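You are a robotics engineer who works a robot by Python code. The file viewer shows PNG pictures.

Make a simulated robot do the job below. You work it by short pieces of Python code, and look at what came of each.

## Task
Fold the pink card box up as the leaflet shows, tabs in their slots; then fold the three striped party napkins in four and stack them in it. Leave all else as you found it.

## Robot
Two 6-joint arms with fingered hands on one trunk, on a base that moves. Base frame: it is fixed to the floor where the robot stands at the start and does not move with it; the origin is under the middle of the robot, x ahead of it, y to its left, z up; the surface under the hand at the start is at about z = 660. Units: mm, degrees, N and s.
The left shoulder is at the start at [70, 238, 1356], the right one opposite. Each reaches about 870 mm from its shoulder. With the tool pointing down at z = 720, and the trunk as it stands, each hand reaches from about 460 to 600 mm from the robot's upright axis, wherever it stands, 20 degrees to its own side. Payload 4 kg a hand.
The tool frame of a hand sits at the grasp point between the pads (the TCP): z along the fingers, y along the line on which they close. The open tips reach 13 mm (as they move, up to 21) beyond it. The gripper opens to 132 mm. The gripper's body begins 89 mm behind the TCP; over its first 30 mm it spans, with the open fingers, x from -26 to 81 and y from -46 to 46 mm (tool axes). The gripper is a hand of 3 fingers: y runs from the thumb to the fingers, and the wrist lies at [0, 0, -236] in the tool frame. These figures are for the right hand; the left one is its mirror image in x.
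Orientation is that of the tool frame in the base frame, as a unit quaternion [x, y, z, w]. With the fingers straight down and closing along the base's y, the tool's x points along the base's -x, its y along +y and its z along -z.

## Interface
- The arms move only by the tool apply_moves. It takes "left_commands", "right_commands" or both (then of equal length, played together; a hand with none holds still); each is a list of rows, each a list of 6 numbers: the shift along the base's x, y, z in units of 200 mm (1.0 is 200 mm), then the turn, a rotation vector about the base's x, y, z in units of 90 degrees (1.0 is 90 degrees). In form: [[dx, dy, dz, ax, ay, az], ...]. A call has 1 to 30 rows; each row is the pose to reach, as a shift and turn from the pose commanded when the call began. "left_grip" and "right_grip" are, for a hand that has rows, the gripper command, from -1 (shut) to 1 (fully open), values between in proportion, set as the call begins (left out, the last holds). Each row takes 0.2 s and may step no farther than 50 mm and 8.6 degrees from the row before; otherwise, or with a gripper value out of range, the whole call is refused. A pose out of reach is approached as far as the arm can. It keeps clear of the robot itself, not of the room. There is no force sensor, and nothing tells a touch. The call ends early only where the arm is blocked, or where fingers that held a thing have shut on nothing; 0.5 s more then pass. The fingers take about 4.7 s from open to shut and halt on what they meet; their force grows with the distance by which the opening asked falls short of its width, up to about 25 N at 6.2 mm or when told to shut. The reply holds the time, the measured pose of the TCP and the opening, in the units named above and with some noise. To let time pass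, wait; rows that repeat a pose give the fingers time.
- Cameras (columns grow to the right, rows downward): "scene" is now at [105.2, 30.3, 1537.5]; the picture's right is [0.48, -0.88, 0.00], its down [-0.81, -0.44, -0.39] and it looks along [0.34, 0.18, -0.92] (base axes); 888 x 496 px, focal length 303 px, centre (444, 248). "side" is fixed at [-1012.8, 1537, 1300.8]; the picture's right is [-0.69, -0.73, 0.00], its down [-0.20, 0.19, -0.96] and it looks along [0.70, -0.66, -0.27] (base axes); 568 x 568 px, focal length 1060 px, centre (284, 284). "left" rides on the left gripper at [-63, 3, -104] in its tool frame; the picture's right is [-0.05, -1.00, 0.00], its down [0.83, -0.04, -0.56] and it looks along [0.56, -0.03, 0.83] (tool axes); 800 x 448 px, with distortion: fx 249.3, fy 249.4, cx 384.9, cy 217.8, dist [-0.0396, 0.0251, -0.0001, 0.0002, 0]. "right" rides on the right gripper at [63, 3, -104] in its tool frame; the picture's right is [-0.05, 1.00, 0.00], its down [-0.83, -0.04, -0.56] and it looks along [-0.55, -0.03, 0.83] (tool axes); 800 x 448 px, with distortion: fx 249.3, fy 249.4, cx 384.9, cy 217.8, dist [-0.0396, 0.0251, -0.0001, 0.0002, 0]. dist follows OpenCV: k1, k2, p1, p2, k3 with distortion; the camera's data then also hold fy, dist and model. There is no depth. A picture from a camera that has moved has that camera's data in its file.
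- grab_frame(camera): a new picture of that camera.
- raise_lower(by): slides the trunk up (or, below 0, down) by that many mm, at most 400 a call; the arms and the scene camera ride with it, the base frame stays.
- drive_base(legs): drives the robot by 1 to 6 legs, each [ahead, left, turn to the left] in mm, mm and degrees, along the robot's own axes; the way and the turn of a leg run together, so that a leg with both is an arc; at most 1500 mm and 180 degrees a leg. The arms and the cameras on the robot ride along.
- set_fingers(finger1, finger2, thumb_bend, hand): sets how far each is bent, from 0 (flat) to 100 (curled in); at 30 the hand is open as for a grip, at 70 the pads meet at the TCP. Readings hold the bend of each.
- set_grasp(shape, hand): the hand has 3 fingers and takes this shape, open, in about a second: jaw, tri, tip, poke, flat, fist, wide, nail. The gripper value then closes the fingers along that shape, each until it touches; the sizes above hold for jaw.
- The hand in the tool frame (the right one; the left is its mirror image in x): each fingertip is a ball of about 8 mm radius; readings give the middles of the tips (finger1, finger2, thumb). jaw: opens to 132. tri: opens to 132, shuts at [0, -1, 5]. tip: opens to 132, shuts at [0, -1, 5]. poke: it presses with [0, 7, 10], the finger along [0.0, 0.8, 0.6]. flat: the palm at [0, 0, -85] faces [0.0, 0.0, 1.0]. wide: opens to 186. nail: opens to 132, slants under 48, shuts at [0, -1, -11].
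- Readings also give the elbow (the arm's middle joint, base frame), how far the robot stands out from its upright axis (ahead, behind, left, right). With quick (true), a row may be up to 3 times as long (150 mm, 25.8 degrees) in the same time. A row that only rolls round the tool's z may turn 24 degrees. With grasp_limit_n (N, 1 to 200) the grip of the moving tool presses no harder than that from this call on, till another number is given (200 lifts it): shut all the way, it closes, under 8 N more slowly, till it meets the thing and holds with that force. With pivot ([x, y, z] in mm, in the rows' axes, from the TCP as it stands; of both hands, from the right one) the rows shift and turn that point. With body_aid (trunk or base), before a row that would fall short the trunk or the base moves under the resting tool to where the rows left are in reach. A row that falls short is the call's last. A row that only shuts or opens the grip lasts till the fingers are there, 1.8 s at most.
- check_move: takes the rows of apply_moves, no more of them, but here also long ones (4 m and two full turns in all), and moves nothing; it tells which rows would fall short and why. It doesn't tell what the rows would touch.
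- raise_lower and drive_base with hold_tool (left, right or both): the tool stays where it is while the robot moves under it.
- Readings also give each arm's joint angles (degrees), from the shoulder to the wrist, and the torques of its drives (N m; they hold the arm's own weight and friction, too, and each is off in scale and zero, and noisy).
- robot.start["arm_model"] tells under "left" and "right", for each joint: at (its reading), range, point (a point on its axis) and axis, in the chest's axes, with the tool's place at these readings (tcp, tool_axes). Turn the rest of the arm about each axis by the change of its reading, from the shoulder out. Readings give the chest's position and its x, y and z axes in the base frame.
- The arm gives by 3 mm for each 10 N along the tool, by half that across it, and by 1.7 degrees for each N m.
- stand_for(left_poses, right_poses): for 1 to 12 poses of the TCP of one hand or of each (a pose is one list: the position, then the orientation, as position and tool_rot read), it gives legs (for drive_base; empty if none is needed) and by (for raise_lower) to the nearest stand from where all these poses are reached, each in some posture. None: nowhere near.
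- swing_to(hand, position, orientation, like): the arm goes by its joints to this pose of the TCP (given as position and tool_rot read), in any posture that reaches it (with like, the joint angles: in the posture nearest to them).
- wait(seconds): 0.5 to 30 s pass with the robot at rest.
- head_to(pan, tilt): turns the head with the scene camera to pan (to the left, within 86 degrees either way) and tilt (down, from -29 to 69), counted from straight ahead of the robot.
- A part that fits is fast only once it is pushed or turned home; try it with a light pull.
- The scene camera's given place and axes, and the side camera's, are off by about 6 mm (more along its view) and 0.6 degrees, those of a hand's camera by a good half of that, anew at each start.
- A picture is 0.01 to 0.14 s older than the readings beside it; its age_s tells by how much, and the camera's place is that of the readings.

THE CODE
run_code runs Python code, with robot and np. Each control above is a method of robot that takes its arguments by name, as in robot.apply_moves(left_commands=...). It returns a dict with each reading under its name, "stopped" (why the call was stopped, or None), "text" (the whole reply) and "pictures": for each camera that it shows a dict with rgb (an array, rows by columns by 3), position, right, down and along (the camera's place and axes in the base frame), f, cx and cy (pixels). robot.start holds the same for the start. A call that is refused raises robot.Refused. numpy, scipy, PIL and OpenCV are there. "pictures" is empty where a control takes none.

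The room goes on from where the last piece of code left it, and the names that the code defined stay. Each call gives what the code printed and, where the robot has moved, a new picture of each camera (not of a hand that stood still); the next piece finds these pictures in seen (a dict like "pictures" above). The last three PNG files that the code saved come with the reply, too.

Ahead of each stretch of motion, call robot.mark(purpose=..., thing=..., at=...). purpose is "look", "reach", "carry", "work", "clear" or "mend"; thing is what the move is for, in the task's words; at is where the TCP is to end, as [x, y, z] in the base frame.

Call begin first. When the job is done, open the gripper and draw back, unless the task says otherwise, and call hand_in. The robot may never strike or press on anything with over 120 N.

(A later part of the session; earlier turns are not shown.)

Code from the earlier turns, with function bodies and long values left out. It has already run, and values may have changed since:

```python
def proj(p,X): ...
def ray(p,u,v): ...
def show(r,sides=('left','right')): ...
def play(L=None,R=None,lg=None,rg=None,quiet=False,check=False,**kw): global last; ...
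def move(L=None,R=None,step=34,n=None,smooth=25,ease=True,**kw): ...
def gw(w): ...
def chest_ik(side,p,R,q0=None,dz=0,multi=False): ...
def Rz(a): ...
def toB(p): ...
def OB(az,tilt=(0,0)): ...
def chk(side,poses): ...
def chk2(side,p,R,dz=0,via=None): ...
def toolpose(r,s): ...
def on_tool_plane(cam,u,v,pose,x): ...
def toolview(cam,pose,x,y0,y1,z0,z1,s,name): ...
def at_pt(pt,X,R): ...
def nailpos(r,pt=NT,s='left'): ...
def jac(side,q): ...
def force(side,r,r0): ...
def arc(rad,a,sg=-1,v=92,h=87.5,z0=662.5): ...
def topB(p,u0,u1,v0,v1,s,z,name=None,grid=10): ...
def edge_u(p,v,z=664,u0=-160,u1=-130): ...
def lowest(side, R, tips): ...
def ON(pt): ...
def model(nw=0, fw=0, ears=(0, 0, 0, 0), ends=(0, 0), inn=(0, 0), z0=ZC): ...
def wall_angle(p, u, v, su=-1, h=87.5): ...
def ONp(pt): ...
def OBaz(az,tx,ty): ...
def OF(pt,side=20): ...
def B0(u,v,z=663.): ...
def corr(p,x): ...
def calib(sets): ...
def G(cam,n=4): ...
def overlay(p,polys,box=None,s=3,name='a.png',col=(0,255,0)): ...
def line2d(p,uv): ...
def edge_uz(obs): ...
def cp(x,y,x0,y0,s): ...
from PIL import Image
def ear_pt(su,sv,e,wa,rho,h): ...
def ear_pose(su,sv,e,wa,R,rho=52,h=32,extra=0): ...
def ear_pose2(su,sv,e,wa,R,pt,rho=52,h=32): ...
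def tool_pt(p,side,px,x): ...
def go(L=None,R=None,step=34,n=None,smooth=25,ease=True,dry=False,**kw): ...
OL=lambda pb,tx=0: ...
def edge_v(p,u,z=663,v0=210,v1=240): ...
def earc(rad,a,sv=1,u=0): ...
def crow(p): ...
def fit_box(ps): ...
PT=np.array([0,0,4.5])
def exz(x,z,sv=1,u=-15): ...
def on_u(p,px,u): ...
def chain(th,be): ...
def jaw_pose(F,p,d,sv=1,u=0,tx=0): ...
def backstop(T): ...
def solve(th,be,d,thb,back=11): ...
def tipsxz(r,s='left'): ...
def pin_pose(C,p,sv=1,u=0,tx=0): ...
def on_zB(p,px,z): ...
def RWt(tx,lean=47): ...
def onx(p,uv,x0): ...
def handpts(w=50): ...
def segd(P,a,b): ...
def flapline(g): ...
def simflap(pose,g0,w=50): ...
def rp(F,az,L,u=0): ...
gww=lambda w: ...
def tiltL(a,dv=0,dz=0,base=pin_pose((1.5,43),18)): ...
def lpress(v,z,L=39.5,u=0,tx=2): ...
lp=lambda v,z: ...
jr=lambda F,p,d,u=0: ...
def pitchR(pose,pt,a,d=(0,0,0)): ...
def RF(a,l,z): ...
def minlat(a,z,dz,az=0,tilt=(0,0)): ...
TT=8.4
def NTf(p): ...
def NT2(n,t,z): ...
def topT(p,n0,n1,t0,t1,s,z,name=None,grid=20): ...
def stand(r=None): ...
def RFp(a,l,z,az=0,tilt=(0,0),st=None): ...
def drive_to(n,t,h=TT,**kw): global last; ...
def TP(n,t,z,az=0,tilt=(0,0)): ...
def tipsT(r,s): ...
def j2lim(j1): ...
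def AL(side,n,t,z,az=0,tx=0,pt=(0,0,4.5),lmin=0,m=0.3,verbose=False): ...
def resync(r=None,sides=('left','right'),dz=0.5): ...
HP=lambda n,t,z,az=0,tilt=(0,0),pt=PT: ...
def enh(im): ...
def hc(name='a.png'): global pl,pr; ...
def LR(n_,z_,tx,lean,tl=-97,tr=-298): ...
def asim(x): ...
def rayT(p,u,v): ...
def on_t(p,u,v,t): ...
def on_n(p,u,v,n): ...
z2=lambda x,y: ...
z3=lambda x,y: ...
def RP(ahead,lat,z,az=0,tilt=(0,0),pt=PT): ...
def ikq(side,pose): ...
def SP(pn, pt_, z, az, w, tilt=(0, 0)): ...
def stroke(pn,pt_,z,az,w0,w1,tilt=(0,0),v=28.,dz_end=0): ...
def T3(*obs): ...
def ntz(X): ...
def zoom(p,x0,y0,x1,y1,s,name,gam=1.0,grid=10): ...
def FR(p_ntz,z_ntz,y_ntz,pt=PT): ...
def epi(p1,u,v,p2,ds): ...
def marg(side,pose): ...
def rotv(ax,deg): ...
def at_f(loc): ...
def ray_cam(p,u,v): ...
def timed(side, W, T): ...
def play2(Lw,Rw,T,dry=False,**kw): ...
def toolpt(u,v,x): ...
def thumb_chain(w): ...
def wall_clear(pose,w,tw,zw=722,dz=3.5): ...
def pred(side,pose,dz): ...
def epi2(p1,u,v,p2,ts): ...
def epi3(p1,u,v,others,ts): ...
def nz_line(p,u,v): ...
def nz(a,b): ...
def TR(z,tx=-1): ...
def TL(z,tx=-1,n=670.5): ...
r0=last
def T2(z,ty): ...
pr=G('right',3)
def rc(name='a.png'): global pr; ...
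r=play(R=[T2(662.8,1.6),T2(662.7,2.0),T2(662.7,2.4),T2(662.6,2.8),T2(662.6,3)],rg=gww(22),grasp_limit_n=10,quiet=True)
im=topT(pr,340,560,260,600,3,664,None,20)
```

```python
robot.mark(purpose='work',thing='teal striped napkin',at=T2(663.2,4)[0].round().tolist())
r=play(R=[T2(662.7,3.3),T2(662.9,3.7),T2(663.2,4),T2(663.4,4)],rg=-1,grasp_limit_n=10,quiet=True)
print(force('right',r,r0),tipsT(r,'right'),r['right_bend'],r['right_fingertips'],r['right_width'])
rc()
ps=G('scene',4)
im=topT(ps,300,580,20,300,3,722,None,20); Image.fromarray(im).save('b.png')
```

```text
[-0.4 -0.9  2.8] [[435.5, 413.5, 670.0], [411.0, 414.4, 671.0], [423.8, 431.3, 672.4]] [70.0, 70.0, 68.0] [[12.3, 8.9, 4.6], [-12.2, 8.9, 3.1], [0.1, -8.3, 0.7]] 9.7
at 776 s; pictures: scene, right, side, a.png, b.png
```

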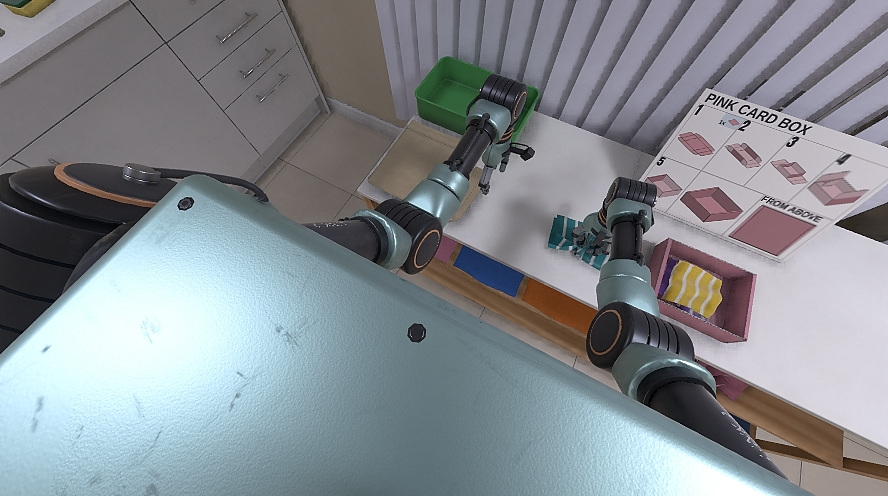

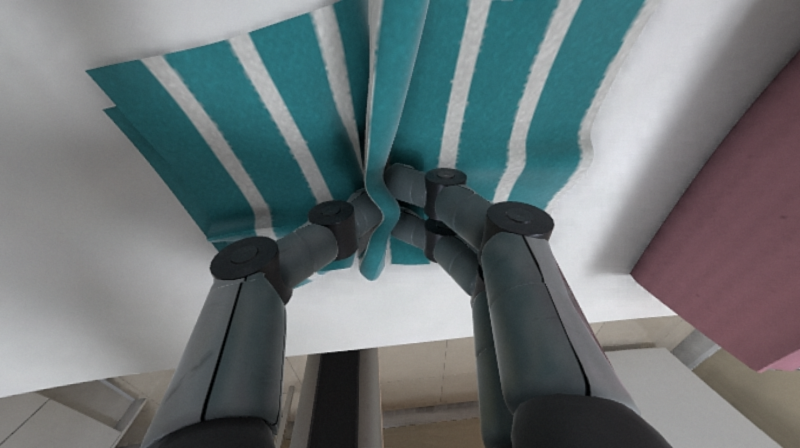

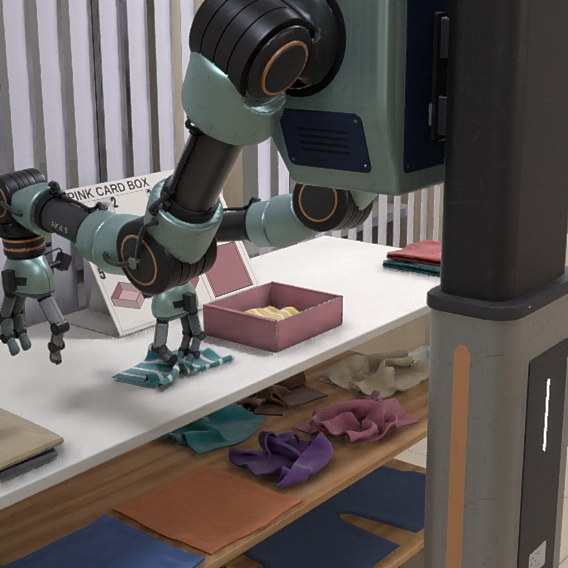

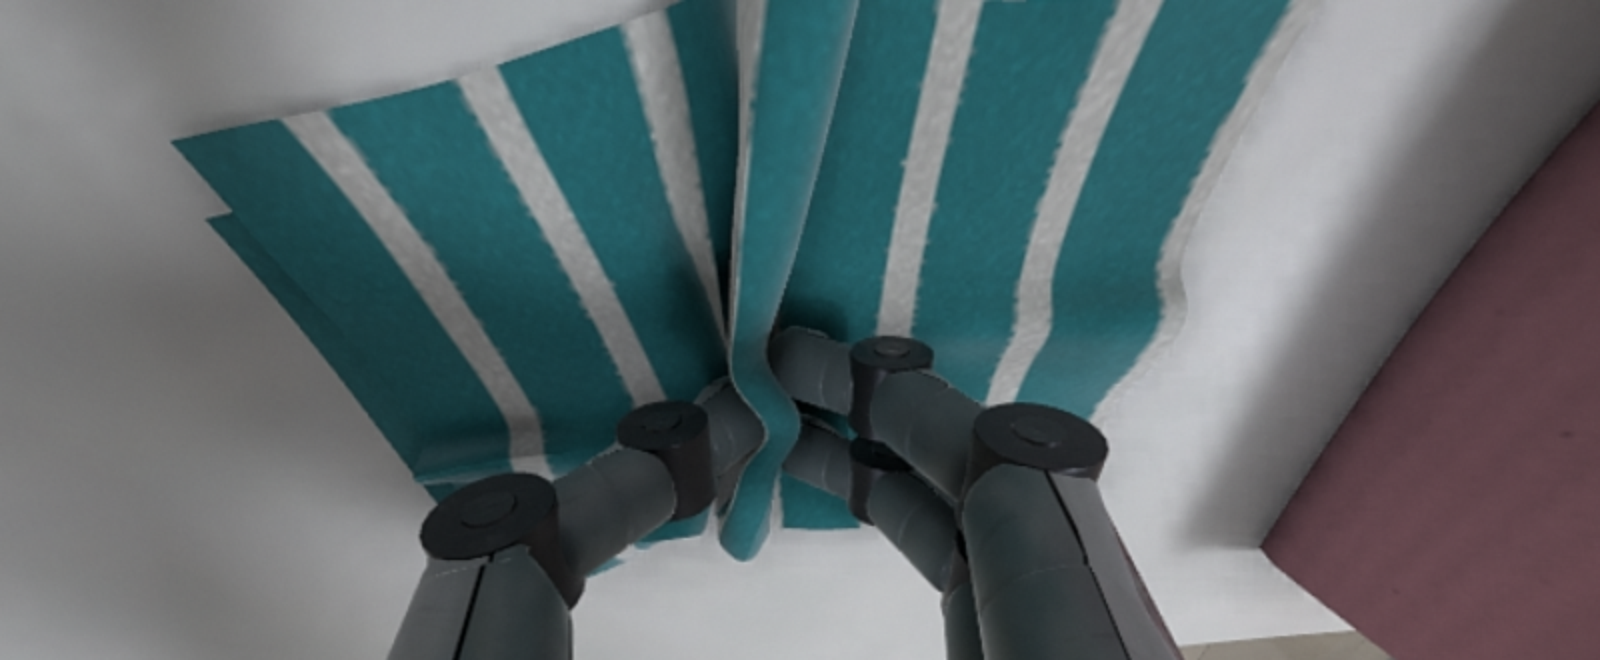

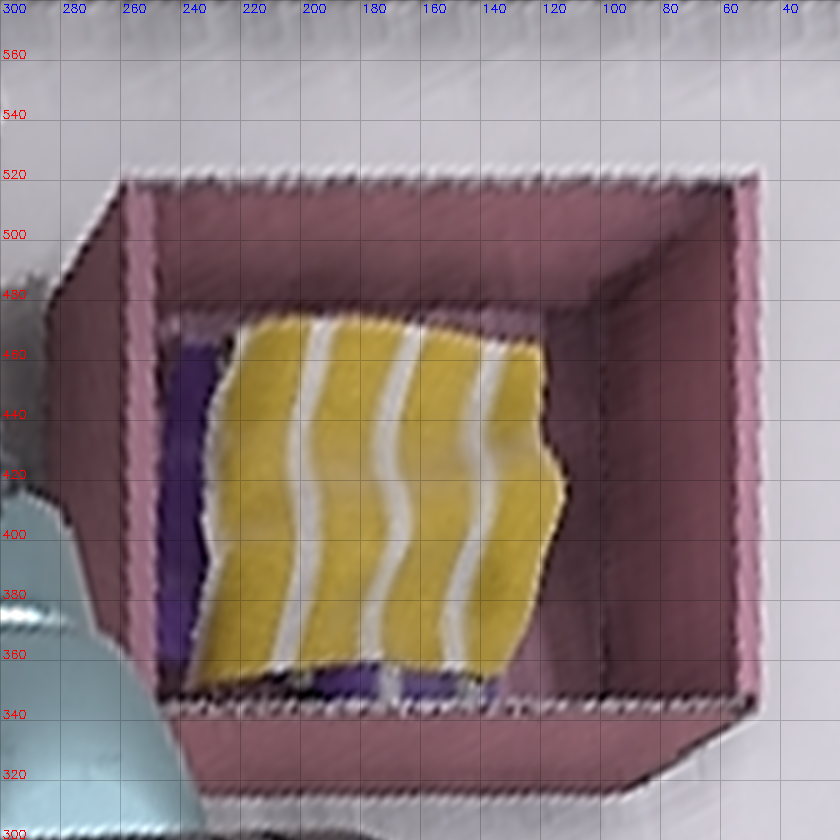

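```python
W=[HP(423,423.5,720,-92,(0,2)),HP(421,420,790,-92,(-4,-1))]
for w in W+[HP(418,380,862,-91,(-7,-3)),HP(416,250,866,-90,(-7,0)),HP(416,110,862,-90,(-6,4)),HP(416,95,835,-90,(-5,8))]: print(marg('right',w))
robot.mark(purpose='carry',thing='teal striped napkin',at=W[-1][0].round().tolist())
r=play2(None,W,[5,10],quiet=True)
print(tipsT(r,'right'),r['right_width'])
rc()
pd=G('side',3); zoom(pd,90,240,360,420,5,'b.png',grid=20)
```

```text
(0.0, 2.0, [31.0, -10.0, 0.0, 59.0, -11.0, -90.0, 97.0])
(0.0, 1.0, [27.0, -10.0, 0.0, 78.0, -8.0, -101.0, 95.0])
(0.0, 7.2, [28.0, -4.0, 0.0, 91.0, -1.0, -112.0, 92.0])
(0.0, 26.6, [28.0, 15.0, 0.0, 90.0, 15.0, -110.0, 90.0])
(0.0, 42.9, [30.0, 31.0, 0.0, 77.0, 25.0, -103.0, 82.0])
(0.0, 41.0, [30.0, 29.0, 0.0, 73.0, 19.0, -99.0, 80.0])
[[432.9, 412.3, 794.9], [408.5, 411.8, 792.9], [421.2, 426.6, 798.3]] 3.2
at 781 s; pictures: scene, right, side, a.png, b.png
```

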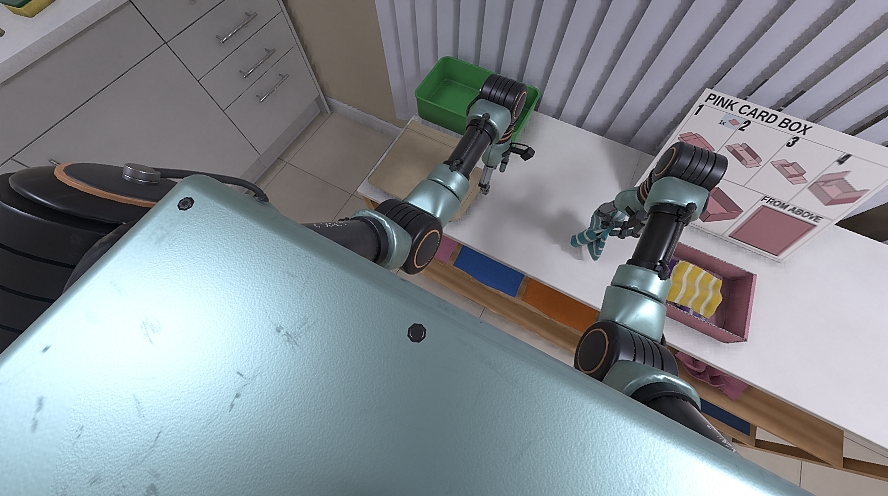

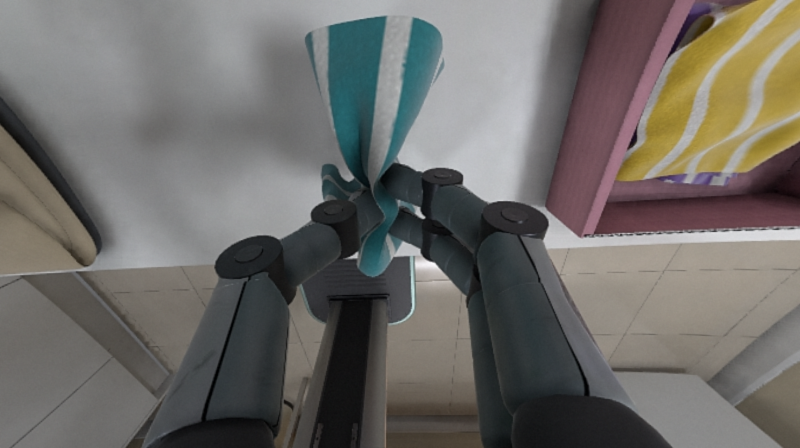

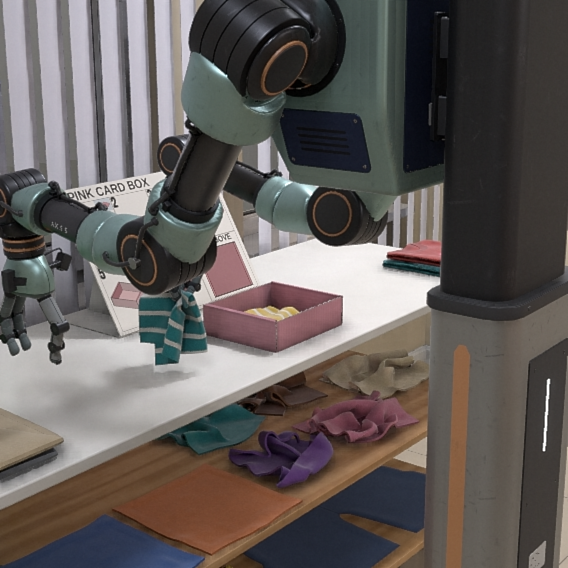

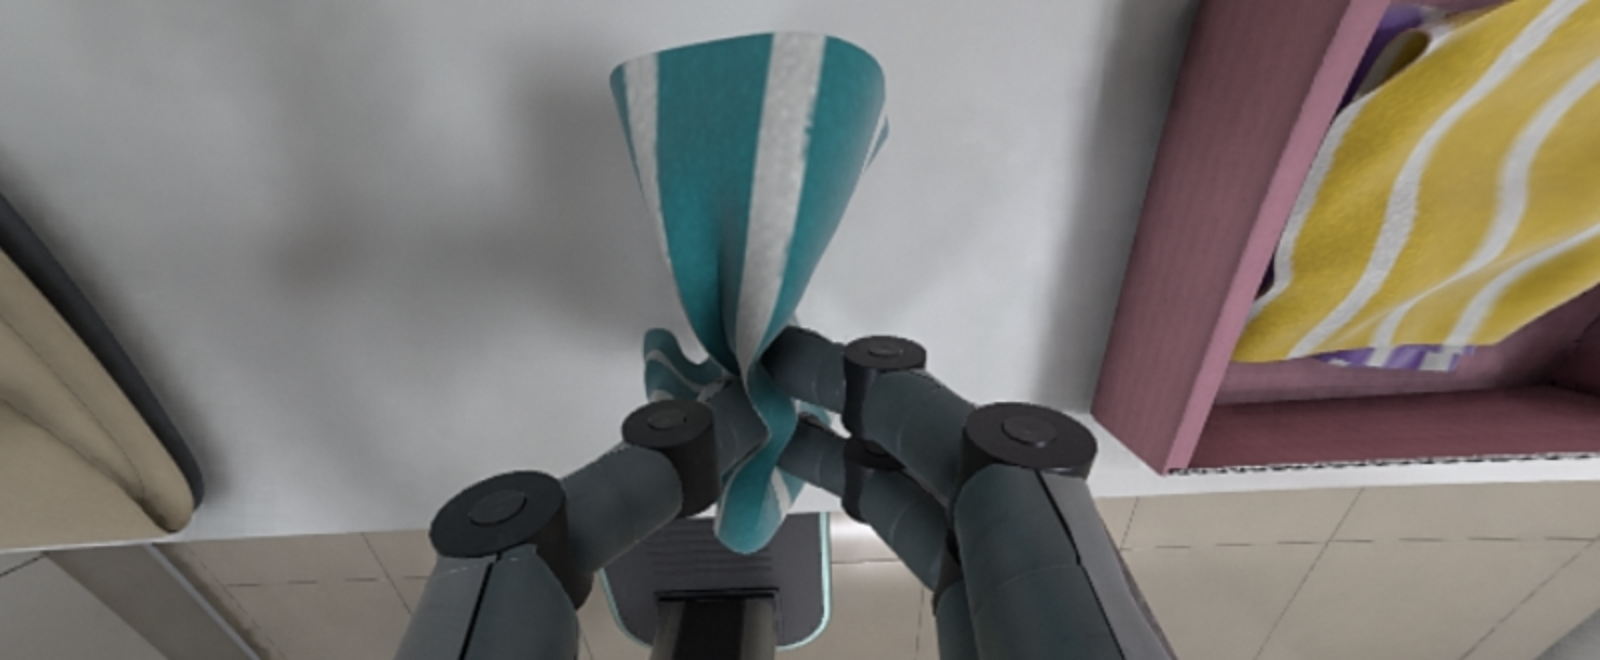

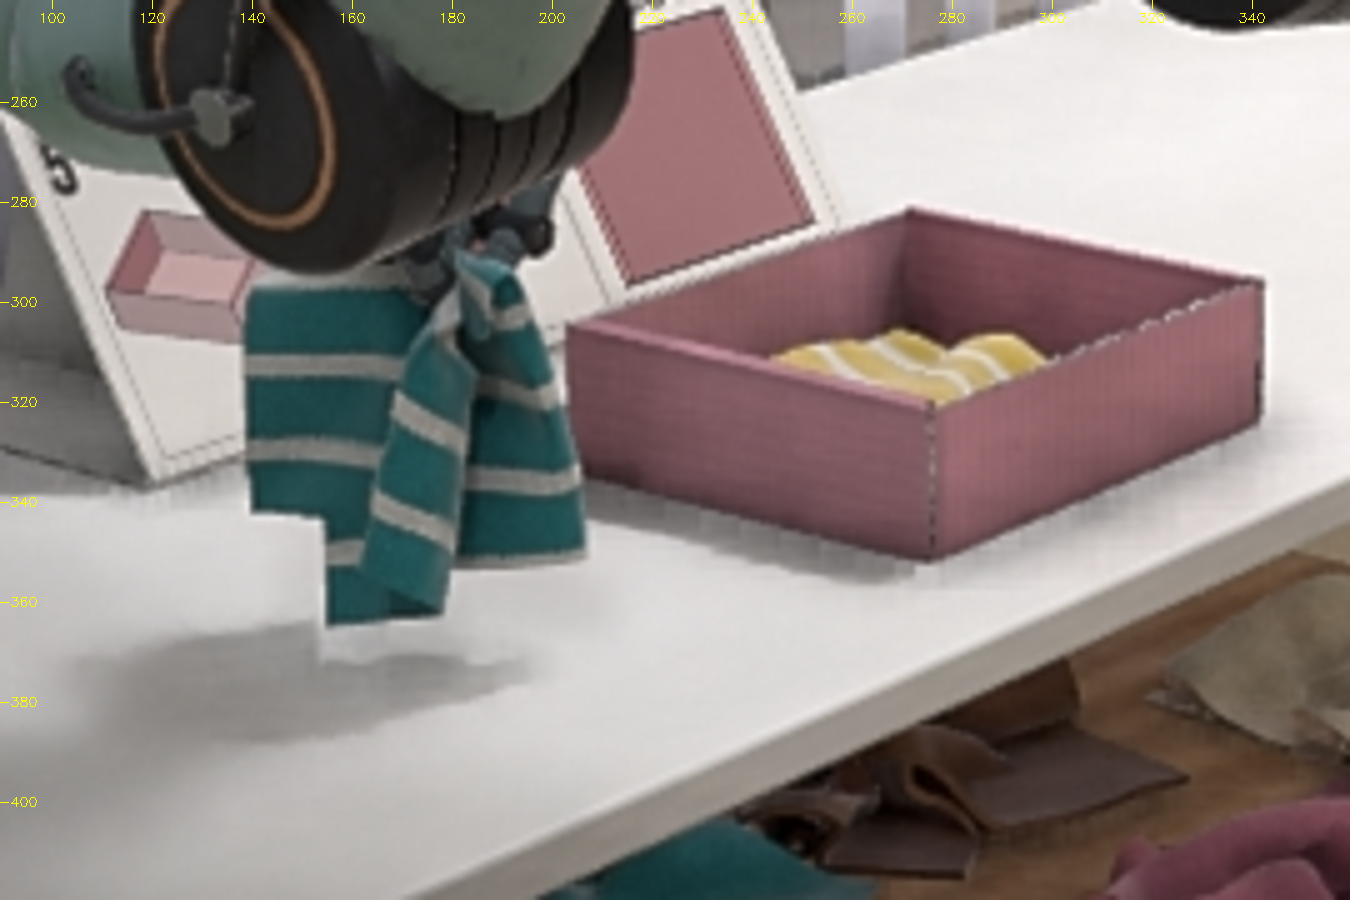

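```python
pd=G('side',6); ps=G('scene',6)
a=zoom(pd,125,270,225,380,9,None,grid=10,gam=0.8)
b=zoom(ps,555,180,655,280,9,None,grid=10,gam=0.8)
Image.fromarray(a).save('a.png'); Image.fromarray(b).save('b.png')
for z in (795,):
    for n,t in ((421,420),(500,440),(380,420)):
        print(n,t,z,np.round(proj(pd,NT2(n,t,z)),1),np.round(proj(ps,NT2(n,t,z)),1))
pl=G('left',3); Image.fromarray(pl['rgb']).resize((1600,896),Image.BICUBIC).save('c.png')
```

```text
421 420 795 [178.7 294.8] [609.9 228. ]
500 440 795 [137.3 289.7] [611.4 198.8]
380 420 795 [196.6 299. ] [604.7 242.1]
at 781 s; pictures: a.png, b.png, c.png
```

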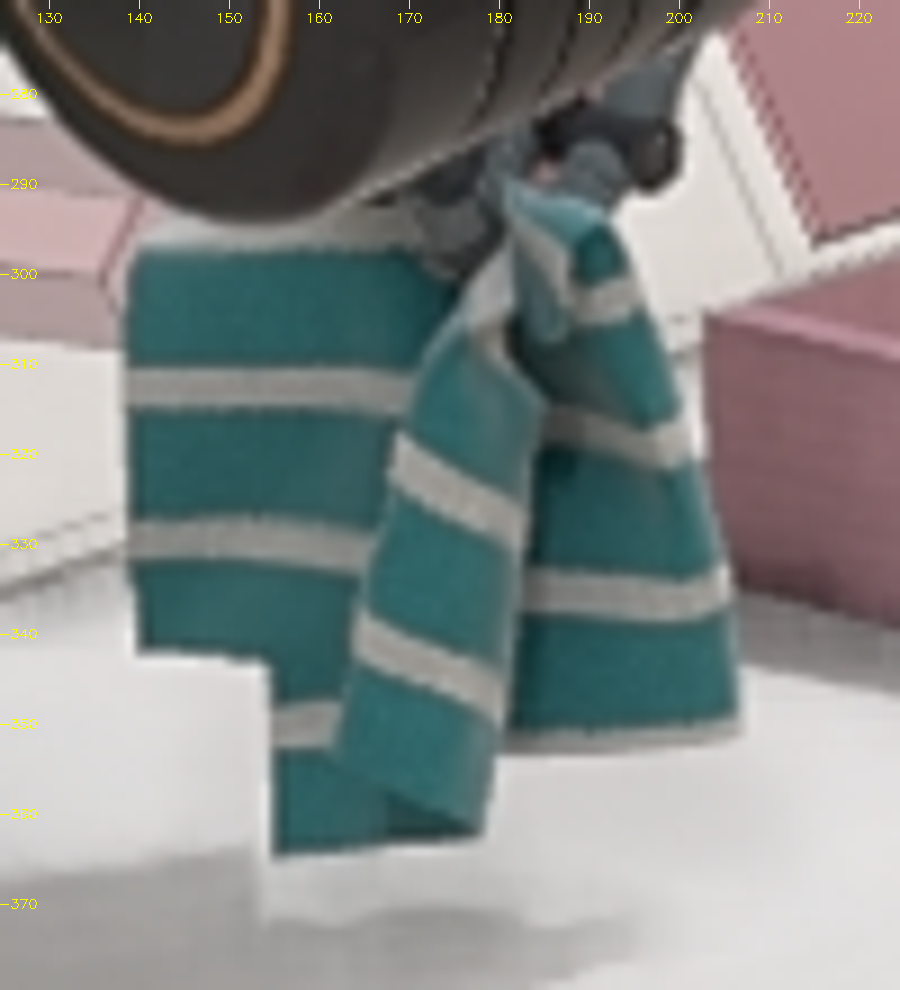

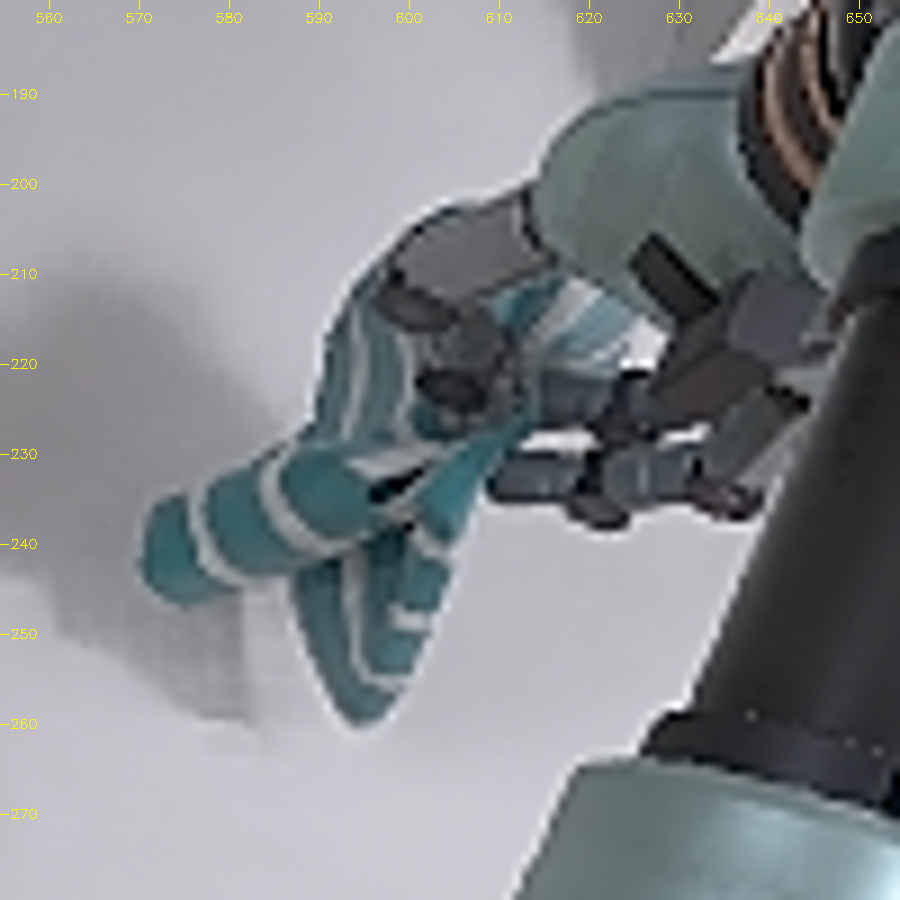

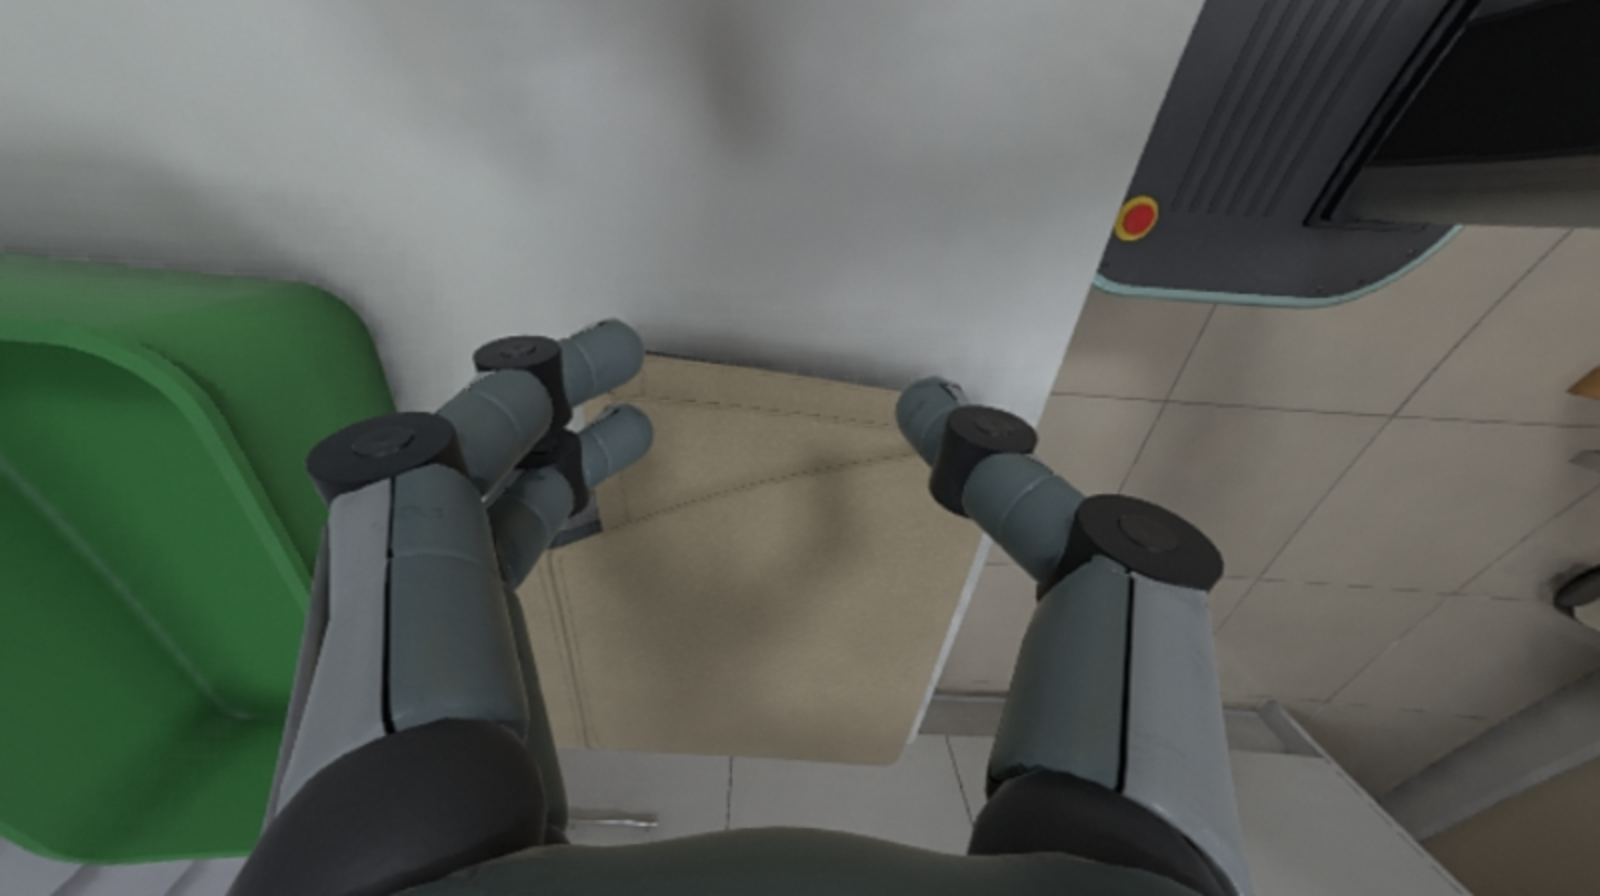

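```python
def ray_t(p,u,v,ts):
    d=np.array(p['along'])+(u-p['cx'])/p['f']*np.array(p['right'])+(v-p['cy'])/p.get('fy',p['f'])*np.array(p['down'])
    o=ntz(p['position']); e=ntz(p['position']+d)-o
    return [np.round(o+e*(t-o[1])/e[1],0).tolist() for t in ts]
for nm,uv in dict(inner=(155,364.5),outer=(140,342),outer_top=(139.5,297),inner_stripe=(162,350),tubeP=(170,358),tubeM=(206.5,351.5),inner_near=(178,362)).items():
    print(nm,ray_t(pd,*uv,[400,415,430,445,460,475]))
for nm,a,b in (('tubeM',(206.5,351.5),(595,260)),('tubeP',(168,356),(570.5,241)),('tubeP3',(170,343),(576,240))):
    X,e=T3((pd,*a),(ps,*b)); print(nm,ntz(X).round(),e)
X,e=T3((pd,139.5,297),(pr,313,33)); print('outer top',ntz(X).round(),e)
zoom(pr,290,0,470,290,4,'a.png',gam=0.7,grid=20);
```

```text
inner [[497.0, 400.0, 754.0], [482.0, 415.0, 760.0], [467.0, 430.0, 767.0], [452.0, 445.0, 773.0], [437.0, 460.0, 780.0], [422.0, 475.0, 786.0]]
outer [[497.0, 400.0, 754.0], [482.0, 415.0, 760.0], [467.0, 430.0, 767.0], [452.0, 445.0, 773.0], [437.0, 460.0, 780.0], [422.0, 475.0, 786.0]]
outer_top [[497.0, 400.0, 936.0], [482.0, 415.0, 940.0], [467.0, 430.0, 945.0], [452.0, 445.0, 949.0], [437.0, 460.0, 953.0], [422.0, 475.0, 958.0]]
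inner_stripe [[497.0, 400.0, 754.0], [482.0, 415.0, 760.0], [467.0, 430.0, 767.0], [452.0, 445.0, 773.0], [437.0, 460.0, 780.0], [422.0, 475.0, 786.0]]
tubeP [[497.0, 400.0, 754.0], [482.0, 415.0, 760.0], [467.0, 430.0, 767.0], [452.0, 445.0, 773.0], [437.0, 460.0, 780.0], [422.0, 475.0, 786.0]]
tubeM [[497.0, 400.0, 754.0], [482.0, 415.0, 760.0], [467.0, 430.0, 767.0], [452.0, 445.0, 773.0], [437.0, 460.0, 780.0], [422.0, 475.0, 786.0]]
inner_near [[497.0, 400.0, 754.0], [482.0, 415.0, 760.0], [467.0, 430.0, 767.0], [452.0, 445.0, 773.0], [437.0, 460.0, 780.0], [422.0, 475.0, 786.0]]
tubeM [384. 396. 695.] [array([-0.8, -0.2]), array([0.1, 0.5])]
tubeP [400. 472. 704.] [array([-0.1, -0. ]), array([-0. ,  0.1])]
tubeP3 [399. 466. 725.] [array([0.9, 0.3]), array([-0.1, -0.6])]
outer top [495. 442. 783.] [array([-0.6, -0.1]), array([2.3, 2.3])]
at 781 s; pictures: a.png
```

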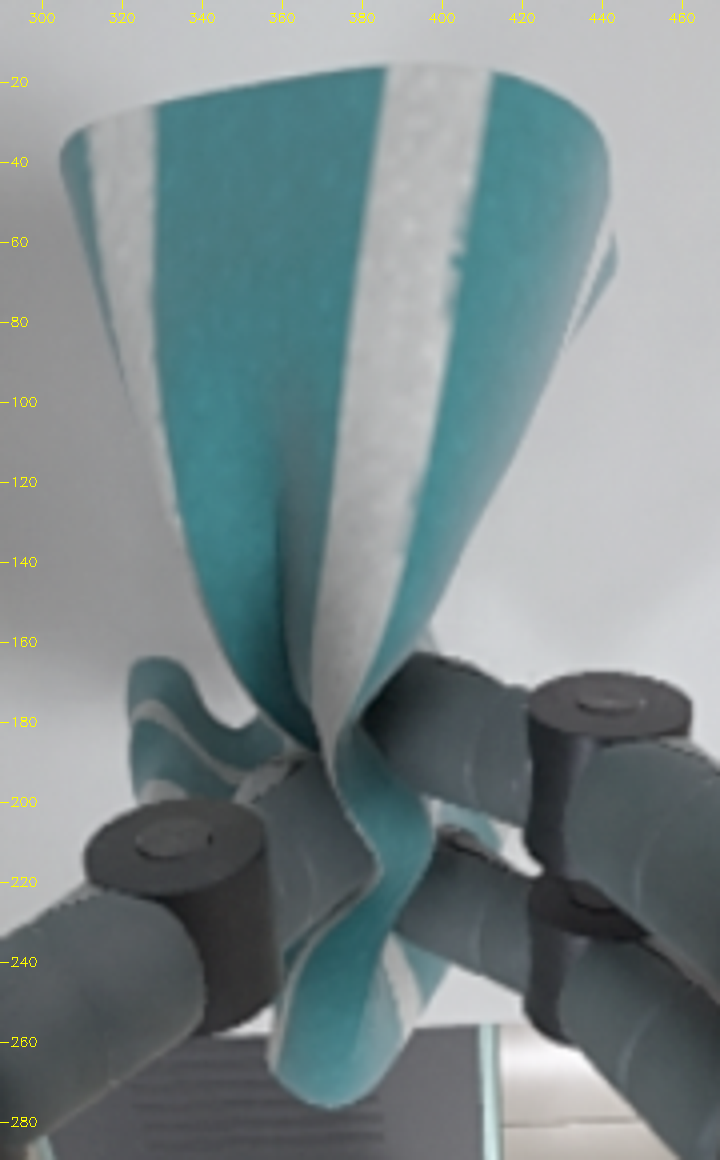

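```python
def ray_t(p,u,v,ts):
    d=ray(p,u,v); o=ntz(p['position']); e=ntz(p['position']+2000*d)-o
    return [np.round(o+e*(t-o[1])/e[1],0).tolist() for t in ts]
for nm,uv in dict(inner=(155,364.5),outer=(140,342),outer_top=(139.5,297),inner_stripe=(162,350),outer_stripe=(162,331),inner_near=(178,362)).items():
    print(nm,ray_t(pd,*uv,[400,415,430,445,460,475]))
print(ntz(pr['position']))
for uv in ((323,165),(330,200),(412,208)):
    d=ray(pr,*uv); print(uv,[ntz(pr['position']+d*(z-pr['position'][2])/d[2]).round().tolist() for z in (680,700,720)])
```

```text
inner [[504.0, 400.0, 645.0], [489.0, 415.0, 653.0], [474.0, 430.0, 661.0], [459.0, 445.0, 668.0], [444.0, 460.0, 676.0], [429.0, 475.0, 684.0]]
outer [[540.0, 400.0, 680.0], [525.0, 415.0, 688.0], [509.0, 430.0, 695.0], [494.0, 445.0, 702.0], [478.0, 460.0, 710.0], [463.0, 475.0, 717.0]]
outer_top [[536.0, 400.0, 766.0], [521.0, 415.0, 772.0], [505.0, 430.0, 778.0], [490.0, 445.0, 785.0], [475.0, 460.0, 791.0], [459.0, 475.0, 797.0]]
inner_stripe [[485.0, 400.0, 677.0], [470.0, 415.0, 684.0], [456.0, 430.0, 691.0], [441.0, 445.0, 699.0], [426.0, 460.0, 706.0], [411.0, 475.0, 713.0]]
outer_stripe [[484.0, 400.0, 713.0], [469.0, 415.0, 719.0], [454.0, 430.0, 726.0], [439.0, 445.0, 733.0], [424.0, 460.0, 740.0], [409.0, 475.0, 747.0]]
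inner_near [[447.0, 400.0, 662.0], [433.0, 415.0, 670.0], [418.0, 430.0, 677.0], [404.0, 445.0, 685.0], [389.0, 460.0, 692.0], [375.0, 475.0, 700.0]]
[475.5 411.6 907.3]
(323, 165) [[411.0, 481.0, 680.0], [417.0, 475.0, 700.0], [423.0, 469.0, 720.0]]
(330, 200) [[375.0, 482.0, 680.0], [384.0, 475.0, 700.0], [393.0, 469.0, 720.0]]
(412, 208) [[360.0, 399.0, 680.0], [370.0, 400.0, 700.0], [380.0, 402.0, 720.0]]
at 781 s; pictures: none, as the robot has not moved
```

```python
print([ (j['range']) for j in robot.start['arm_model']['left']['joints']] if 'joints' in robot.start['arm_model']['left'] else robot.start['arm_model']['left'])
def LH(n,t,z,phi,down=0):
    # left hand pointing horizontally along azimuth phi (table frame), camera up
    a=np.radians(phi); d=np.radians(down)
    zz=np.array([np.cos(a)*np.cos(d),np.sin(a)*np.cos(d),-np.sin(d)]); y=np.array([-np.sin(a),np.cos(a),0]); x=np.cross(y,zz)
    return at_pt(PT,NT2(n,t,z),Rz(TT)@np.stack([x,y,zz],1))
for zz in (840,900):
  for phi in (-90,-70,-50):
    for (n,t) in ((420,440),(420,480),(480,450),(380,460)):
        a=np.radians(phi); f=np.array([np.cos(a),np.sin(a)])
        ln,lt=np.array([n,t])-26*f
        print(zz,phi,n,t,'L',marg('left',LH(ln,lt,zz-55,phi)),'R',marg('right',HP(n,t,zz,-92+phi,(-6,-8)))[:2])
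```

```text
{'at': [-20.23, 61.35, 0.0, 105.95, 57.35, -77.9, 104.28], 'range': [[-66.0, 170.0], [-23.0, 147.0], [0.0, 0.0], [2.0, 144.0], [-164.0, 164.0], [-115.0, 115.0], [-172.0, 172.0]], 'point': [[67.9, 166.5, 0.7], [67.9, 236.3, 0.8], [52.0, 320.7, -42.4], [43.1, 517.7, -153.5], [141.8, 518.7, -190.2], [345.1, 467.0, -234.8], [345.3, 467.1, -289.8]], 'axis': [[0.0, -1.0, -0.001], [0.9388, 0.0004, -0.3443], [0.0, 0.0, 0.0], [-0.3022, -0.4786, -0.8244], [-0.9481, 0.2409, 0.2077], [-0.2466, -0.9691, -0.0015], [-0.0023, -0.0009, 1.0]], 'slides': [False, False, False, False, False, False, False], 'tcp': [345.7, 467.2, -471.1], 'tool_axes': [[-1.0, -0.0002, -0.0023], [-0.0002, 1.0, 0.0009], [0.0023, 0.0009, -1.0]]}
840 -90 420 440 L (38.9, 6.1, [42.0, -10.0, 0.0, 11.0, 88.0, -76.0, -37.0]) R (11.3, 1.7)
840 -90 420 480 L (34.6, 9.6, [42.0, -6.0, 0.0, 11.0, 88.0, -80.0, -37.0]) R (7.5, -4.1)
840 -90 480 450 L (73.2, 7.9, [45.0, -9.0, 0.0, 11.0, 87.0, -73.0, -34.0]) R (2.7, 5.9)
840 -90 380 460 L (14.0, 6.9, [39.0, -8.0, 0.0, 11.0, 88.0, -80.0, -40.0]) R (18.8, -3.7)
840 -70 420 440 L (0.0, -1.7, [25.0, -12.0, 0.0, 32.0, 95.0, -63.0, -36.0]) R (0.0, 1.3)
840 -70 420 480 L (0.0, 1.4, [23.0, -9.0, 0.0, 38.0, 95.0, -66.0, -32.0]) R (0.0, -4.5)
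840 -70 480 450 L (22.7, 4.7, [40.0, -11.0, 0.0, 11.0, 101.0, -62.0, -43.0]) R (0.0, 6.0)
840 -70 380 460 L (0.0, -2.5, [13.0, -12.0, 0.0, 51.0, 90.0, -65.0, -28.0]) R (0.0, -5.4)
840 -50 420 440 L (0.0, -10.4, [7.0, -19.0, 0.0, 55.0, 98.0, -45.0, -39.0]) R (0.0, 1.3)
840 -50 420 480 L (0.0, -6.4, [5.0, -15.0, 0.0, 60.0, 98.0, -47.0, -34.0]) R (0.0, -4.5)
840 -50 480 450 L (0.0, -6.2, [22.0, -16.0, 0.0, 36.0, 109.0, -45.0, -46.0]) R (0.0, 6.0)
840 -50 380 460 L (0.0, -10.0, [-3.0, -19.0, 0.0, 67.0, 94.0, -48.0, -34.0]) R (0.0, -5.4)
900 -90 420 440 L (8.3, 6.6, [46.0, -10.0, 0.0, 11.0, 88.0, -79.0, -33.0]) R (9.6, 2.3)
900 -90 420 480 L (3.9, 10.1, [46.0, -6.0, 0.0, 11.0, 89.0, -83.0, -33.0]) R (6.6, -3.8)
900 -90 480 450 L (44.4, 7.8, [49.0, -9.0, 0.0, 11.0, 88.0, -76.0, -30.0]) R (0.0, 6.5)
900 -90 380 460 L (0.0, 2.1, [28.0, -9.0, 0.0, 42.0, 84.0, -83.0, -20.0]) R (26.5, -4.5)
900 -70 420 440 L (0.0, -5.3, [16.0, -14.0, 0.0, 58.0, 84.0, -63.0, -17.0]) R (5.3, 1.6)
900 -70 420 480 L (0.0, -1.2, [15.0, -10.0, 0.0, 61.0, 86.0, -66.0, -15.0]) R (0.0, -4.5)
900 -70 480 450 L (0.0, 1.4, [33.0, -11.0, 0.0, 33.0, 93.0, -63.0, -27.0]) R (0.0, 6.5)
900 -70 380 460 L (0.0, -4.7, [7.0, -14.0, 0.0, 70.0, 82.0, -66.0, -13.0]) R (17.2, -7.6)
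900 -50 420 440 L (2.0, -14.0, [1.0, -23.0, 0.0, 73.0, 81.0, -46.0, -21.0]) R (5.3, 1.6)
900 -50 420 480 L (0.0, -9.6, [-1.0, -19.0, 0.0, 77.0, 83.0, -47.0, -17.0]) R (0.0, -4.5)
900 -50 480 450 L (0.0, -10.0, [13.0, -19.0, 0.0, 60.0, 88.0, -43.0, -23.0]) R (0.0, 6.5)
900 -50 380 460 L (1.5, -14.0, [-8.0, -23.0, 0.0, 83.0, 80.0, -49.0, -19.0]) R (17.2, -7.6)
at 781 s; pictures: none, as the robot has not moved
```

```python
def RV(n,t,z,phi,beta):
    a=np.radians(phi); b=np.radians(beta); u=np.array([np.cos(a),np.sin(a),0]); k=np.array([0,0,1.])
    zz=-np.sin(b)*u-np.cos(b)*k; x=np.cos(b)*u-np.sin(b)*k; y=np.cross(zz,x)
    return at_pt(PT,NT2(n,t,z),Rz(TT)@np.stack([x,y,zz],1))
print(np.round(RV(420,420,800,0,0)[1]-HP(420,420,800,-90)[1],3).max())
def pair(n,t,z,phi,beta,dx=-28,dz=52,down=None):
    P,R=RV(n,t,z,phi,beta); X=ntz(P+R@(PT+[dx,0,dz]))
    return (P,R),LH(*X,phi,beta if down is None else down),X
for z in (860,):
  for phi in (-90,-75,-60):
    for beta in (30,45):
      for (n,t) in ((400,520),(440,520),(400,560),(440,560)):
        Rp,Lp,X=pair(n,t,z,phi,beta)
        print(z,phi,beta,n,t,'L',marg('left',Lp),'R',marg('right',Rp))
```

```text
0.0
860 -90 30 400 520 L (0.0, 5.6, [25.0, -5.0, 0.0, 67.0, 56.0, -89.0, 2.0]) R (0.0, 2.7, [28.0, -8.0, 0.0, 84.0, 24.0, -108.0, -168.0])
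860 -90 30 440 520 L (0.0, 9.2, [35.0, -4.0, 0.0, 52.0, 57.0, -86.0, -2.0]) R (0.0, 6.4, [35.0, -7.0, 0.0, 72.0, 25.0, -104.0, -169.0])
860 -90 30 400 560 L (0.0, 10.4, [25.0, -0.0, 0.0, 67.0, 60.0, -91.0, 2.0]) R (0.0, -2.9, [28.0, -14.0, 0.0, 82.0, 18.0, -107.0, -168.0])
860 -90 30 440 560 L (0.0, 13.3, [34.0, -0.0, 0.0, 52.0, 60.0, -88.0, -3.0]) R (0.0, 1.7, [36.0, -12.0, 0.0, 70.0, 20.0, -102.0, -168.0])
860 -90 45 400 520 L (0.0, 0.9, [26.0, -10.0, 0.0, 76.0, 36.0, -97.0, 10.0]) R (0.0, 9.8, [26.0, -1.0, 0.0, 81.0, 45.0, -101.0, -168.0])
860 -90 45 440 520 L (0.0, 4.8, [34.0, -8.0, 0.0, 63.0, 38.0, -93.0, 8.0]) R (0.0, 12.3, [34.0, -1.0, 0.0, 68.0, 45.0, -98.0, -171.0])
860 -90 45 400 560 L (0.0, 6.2, [26.0, -4.0, 0.0, 78.0, 42.0, -99.0, 10.0]) R (0.0, 4.1, [26.0, -7.0, 0.0, 80.0, 40.0, -100.0, -168.0])
860 -90 45 440 560 L (0.0, 9.3, [34.0, -4.0, 0.0, 65.0, 42.0, -95.0, 7.0]) R (0.0, 7.5, [34.0, -6.0, 0.0, 68.0, 40.0, -96.0, -170.0])
860 -75 30 400 520 L (0.0, 1.6, [12.0, -7.0, 0.0, 85.0, 51.0, -80.0, 14.0]) R (30.8, 6.2, [35.0, -7.0, 0.0, 71.0, 25.0, -110.0, 172.0])
860 -75 30 440 520 L (0.0, 3.1, [20.0, -6.0, 0.0, 75.0, 52.0, -78.0, 12.0]) R (19.8, 10.5, [44.0, -6.0, 0.0, 55.0, 26.0, -105.0, 172.0])
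860 -75 30 400 560 L (0.0, 7.7, [12.0, -1.0, 0.0, 86.0, 57.0, -81.0, 14.0]) R (36.3, 1.2, [35.0, -12.0, 0.0, 70.0, 20.0, -108.0, 172.0])
860 -75 30 440 560 L (0.0, 8.4, [19.0, -1.0, 0.0, 75.0, 57.0, -79.0, 12.0]) R (27.4, 6.8, [46.0, -10.0, 0.0, 50.0, 24.0, -102.0, 172.0])
860 -75 45 400 520 L (0.0, -4.5, [15.0, -13.0, 0.0, 92.0, 30.0, -92.0, 22.0]) R (21.9, 13.6, [38.0, -1.0, 0.0, 59.0, 45.0, -106.0, 172.0])
860 -75 45 440 520 L (0.0, -1.6, [22.0, -12.0, 0.0, 81.0, 32.0, -88.0, 21.0]) R (3.5, 15.5, [45.0, -1.0, 0.0, 49.0, 44.0, -103.0, 172.0])
860 -75 45 400 560 L (0.0, 2.2, [15.0, -7.0, 0.0, 93.0, 36.0, -93.0, 23.0]) R (26.9, 9.6, [39.0, -5.0, 0.0, 57.0, 42.0, -104.0, 172.0])
860 -75 45 440 560 L (0.0, 4.1, [22.0, -6.0, 0.0, 83.0, 37.0, -90.0, 21.0]) R (8.5, 11.6, [47.0, -5.0, 0.0, 44.0, 41.0, -99.0, 172.0])
860 -60 30 400 520 L (0.0, -5.0, [0.0, -14.0, 0.0, 98.0, 40.0, -70.0, 22.0]) R (0.3, 6.6, [40.0, -9.0, 0.0, 64.0, 23.0, -115.0, 164.0])
860 -60 30 440 520 L (0.0, -3.1, [8.0, -12.0, 0.0, 89.0, 42.0, -68.0, 22.0]) R (0.0, 9.3, [50.0, -7.0, 0.0, 46.0, 24.0, -108.0, 161.0])
860 -60 30 400 560 L (0.0, 2.5, [1.0, -7.0, 0.0, 99.0, 47.0, -71.0, 24.0]) R (0.0, 2.4, [41.0, -13.0, 0.0, 62.0, 20.0, -113.0, 166.0])
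860 -60 30 440 560 L (0.0, 3.3, [8.0, -6.0, 0.0, 90.0, 48.0, -69.0, 23.0]) R (0.0, 5.4, [52.0, -11.0, 0.0, 43.0, 22.0, -105.0, 163.0])
860 -60 45 400 520 L (0.0, -12.3, [5.0, -21.0, 0.0, 103.0, 18.0, -85.0, 29.0]) R (0.0, 13.6, [45.0, -3.0, 0.0, 49.0, 40.0, -112.0, 162.0])
860 -60 45 440 520 L (0.0, -9.1, [12.0, -18.0, 0.0, 94.0, 20.0, -82.0, 32.0]) R (1.1, 14.3, [65.0, -3.0, 0.0, 11.0, 38.0, -98.0, 151.0])
860 -60 45 400 560 L (0.0, -4.2, [5.0, -13.0, 0.0, 104.0, 26.0, -86.0, 32.0]) R (0.0, 9.5, [45.0, -7.0, 0.0, 48.0, 38.0, -110.0, 164.0])
860 -60 45 440 560 L (0.0, -2.2, [12.0, -11.0, 0.0, 96.0, 27.0, -84.0, 33.0]) R (3.6, 10.8, [65.0, -6.0, 0.0, 11.0, 38.0, -95.0, 153.0])
at 781 s; pictures: none, as the robot has not moved
```

```python
res=[]
for z in (815,845):
  for phi in (-68,-62):
    for beta in (22,30):
      for n in (440,470,500):
        for t in (520,545):
          Rp,Lp,X=pair(n,t,z,phi,beta,dx=-24,dz=45,down=beta-8)
          a=marg('left',Lp); b=marg('right',Rp)
          if a[0]<0.5 and b[0]<0.5 and b[2][6]>0:
              res.append((min(a[1],b[1],(171-b[2][6]),115+b[2][5]),z,phi,beta,n,t,a,b))
res.sort(reverse=True)
for x in res[:10]: print(x)
```

```text
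(6.8, 815, -68, 30, 470, 545, (0.0, 6.8, [21.0, -3.0, 0.0, 60.0, 67.0, -65.0, -0.0]), (0.1, 8.8, [64.0, -8.0, 0.0, 11.0, 26.0, -84.0, 161.0]))
(5.6, 815, -62, 22, 470, 545, (0.0, 5.6, [17.0, -4.0, 0.0, 58.0, 79.0, -58.0, -9.0]), (0.0, 5.7, [61.0, -11.0, 0.0, 20.0, 15.0, -88.0, 161.0]))
(5.0, 845, -62, 22, 470, 545, (0.0, 5.0, [15.0, -4.0, 0.0, 67.0, 75.0, -60.0, -1.0]), (0.0, 5.2, [57.0, -12.0, 0.0, 32.0, 15.0, -96.0, 163.0]))
(5.0, 845, -68, 30, 470, 545, (0.0, 6.3, [20.0, -3.0, 0.0, 67.0, 64.0, -68.0, 6.0]), (0.0, 8.3, [57.0, -8.0, 0.0, 31.0, 24.0, -95.0, 166.0]))
(5.0, 815, -68, 22, 470, 520, (0.0, 5.4, [24.0, -5.0, 0.0, 48.0, 79.0, -62.0, -13.0]), (0.0, 7.8, [53.0, -9.0, 0.0, 36.0, 16.0, -94.0, 166.0]))
(4.1, 815, -62, 22, 440, 545, (0.0, 5.0, [11.0, -4.0, 0.0, 67.0, 77.0, -59.0, -6.0]), (0.0, 4.1, [47.0, -13.0, 0.0, 46.0, 12.0, -100.0, 163.0]))
(4.0, 815, -68, 30, 470, 520, (0.0, 4.0, [21.0, -6.0, 0.0, 59.0, 65.0, -64.0, 0.0]), (0.0, 10.9, [59.0, -6.0, 0.0, 22.0, 25.0, -90.0, 161.0]))
(4.0, 815, -68, 30, 440, 545, (0.0, 5.7, [14.0, -3.0, 0.0, 69.0, 66.0, -66.0, 3.0]), (0.0, 7.5, [46.0, -9.0, 0.0, 45.0, 23.0, -98.0, 167.0]))
(4.0, 815, -68, 22, 470, 545, (0.0, 7.9, [23.0, -2.0, 0.0, 49.0, 81.0, -64.0, -13.0]), (0.0, 5.5, [54.0, -11.0, 0.0, 32.0, 15.0, -91.0, 167.0]))
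(3.9, 815, -62, 30, 440, 545, (0.0, 3.9, [9.0, -5.0, 0.0, 75.0, 63.0, -61.0, 6.0]), (0.0, 7.5, [50.0, -9.0, 0.0, 37.0, 22.0, -98.0, 161.0]))
at 781 s; pictures: none, as the robot has not moved
```

```python
Rp,Lp,X=pair(455,540,832,-66,28,dx=-24,dz=45,down=20)
Lpre=(Lp[0]-Lp[1][:,2]*88,Lp[1])
Rm=RV(442,462,826,-32,14)
Lm=LH(415,700,822,-78,55)
print(X,ntz(Lpre[0]))
for s,p in (('right',Rm),('right',Rp),('left',Lm),('left',Lpre),('left',Lp)): print(s,marg(s,p))
play2([Lm,Lpre],[Rm,Rp],[8,16],dry=True)
for a,b in zip(timed('left',[Lm,Lpre],[8,16]),timed('right',[Rm,Rp],[8,16])): print(marg('left',a)[:2],marg('right',b))
```

```text
[437.8 578.7 803.5] [402.4 658.1 835.1]
right (0.0, 7.5, [48.0, -9.0, 0.0, 48.0, 3.0, -107.0, 130.0])
right (0.0, 7.5, [51.0, -9.0, 0.0, 39.0, 21.0, -98.0, 165.0])
left (0.0, 12.5, [23.0, 2.0, 0.0, 83.0, 37.0, -96.0, 18.0])
left (0.0, 15.3, [8.0, 6.0, 0.0, 84.0, 74.0, -69.0, 10.0])
left (0.0, 4.9, [15.0, -4.0, 0.0, 69.0, 66.0, -64.0, 4.0])
in reach
(0.0, 3.6) (0.0, 1.8, [30.0, -10.0, 0.0, 75.0, -8.0, -103.0, 99.0])
(0.0, 4.9) (0.0, 2.8, [32.0, -10.0, 0.0, 72.0, -7.0, -104.0, 103.0])
(0.0, 6.2) (0.0, 3.8, [35.0, -10.0, 0.0, 69.0, -6.0, -106.0, 108.0])
(0.0, 7.6) (0.0, 4.8, [37.0, -10.0, 0.0, 65.0, -4.0, -107.0, 112.0])
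(0.0, 8.9) (0.0, 5.8, [40.0, -9.0, 0.0, 61.0, -3.0, -107.0, 117.0])
(0.0, 10.2) (0.0, 6.8, [43.0, -9.0, 0.0, 57.0, -1.0, -108.0, 121.0])
(0.0, 11.3) (0.0, 7.4, [45.0, -9.0, 0.0, 53.0, 1.0, -108.0, 126.0])
(0.0, 12.5) (0.0, 7.5, [48.0, -9.0, 0.0, 48.0, 3.0, -107.0, 130.0])
(0.0, 13.6) (0.0, 7.8, [49.0, -9.0, 0.0, 47.0, 5.0, -107.0, 135.0])
(0.0, 14.5) (0.0, 8.1, [50.0, -9.0, 0.0, 45.0, 8.0, -106.0, 139.0])
(0.0, 15.2) (0.0, 8.2, [50.0, -9.0, 0.0, 43.0, 10.0, -105.0, 144.0])
(0.0, 15.6) (0.0, 8.2, [51.0, -8.0, 0.0, 42.0, 13.0, -104.0, 148.0])
(0.0, 16.0) (0.0, 8.2, [51.0, -9.0, 0.0, 41.0, 15.0, -103.0, 152.0])
(0.0, 16.1) (0.0, 8.1, [51.0, -9.0, 0.0, 40.0, 17.0, -101.0, 157.0])
(0.0, 15.8) (0.0, 7.8, [51.0, -9.0, 0.0, 39.0, 19.0, -100.0, 161.0])
(0.0, 15.3) (0.0, 7.5, [51.0, -9.0, 0.0, 39.0, 21.0, -98.0, 165.0])
at 781 s; pictures: scene, side
```

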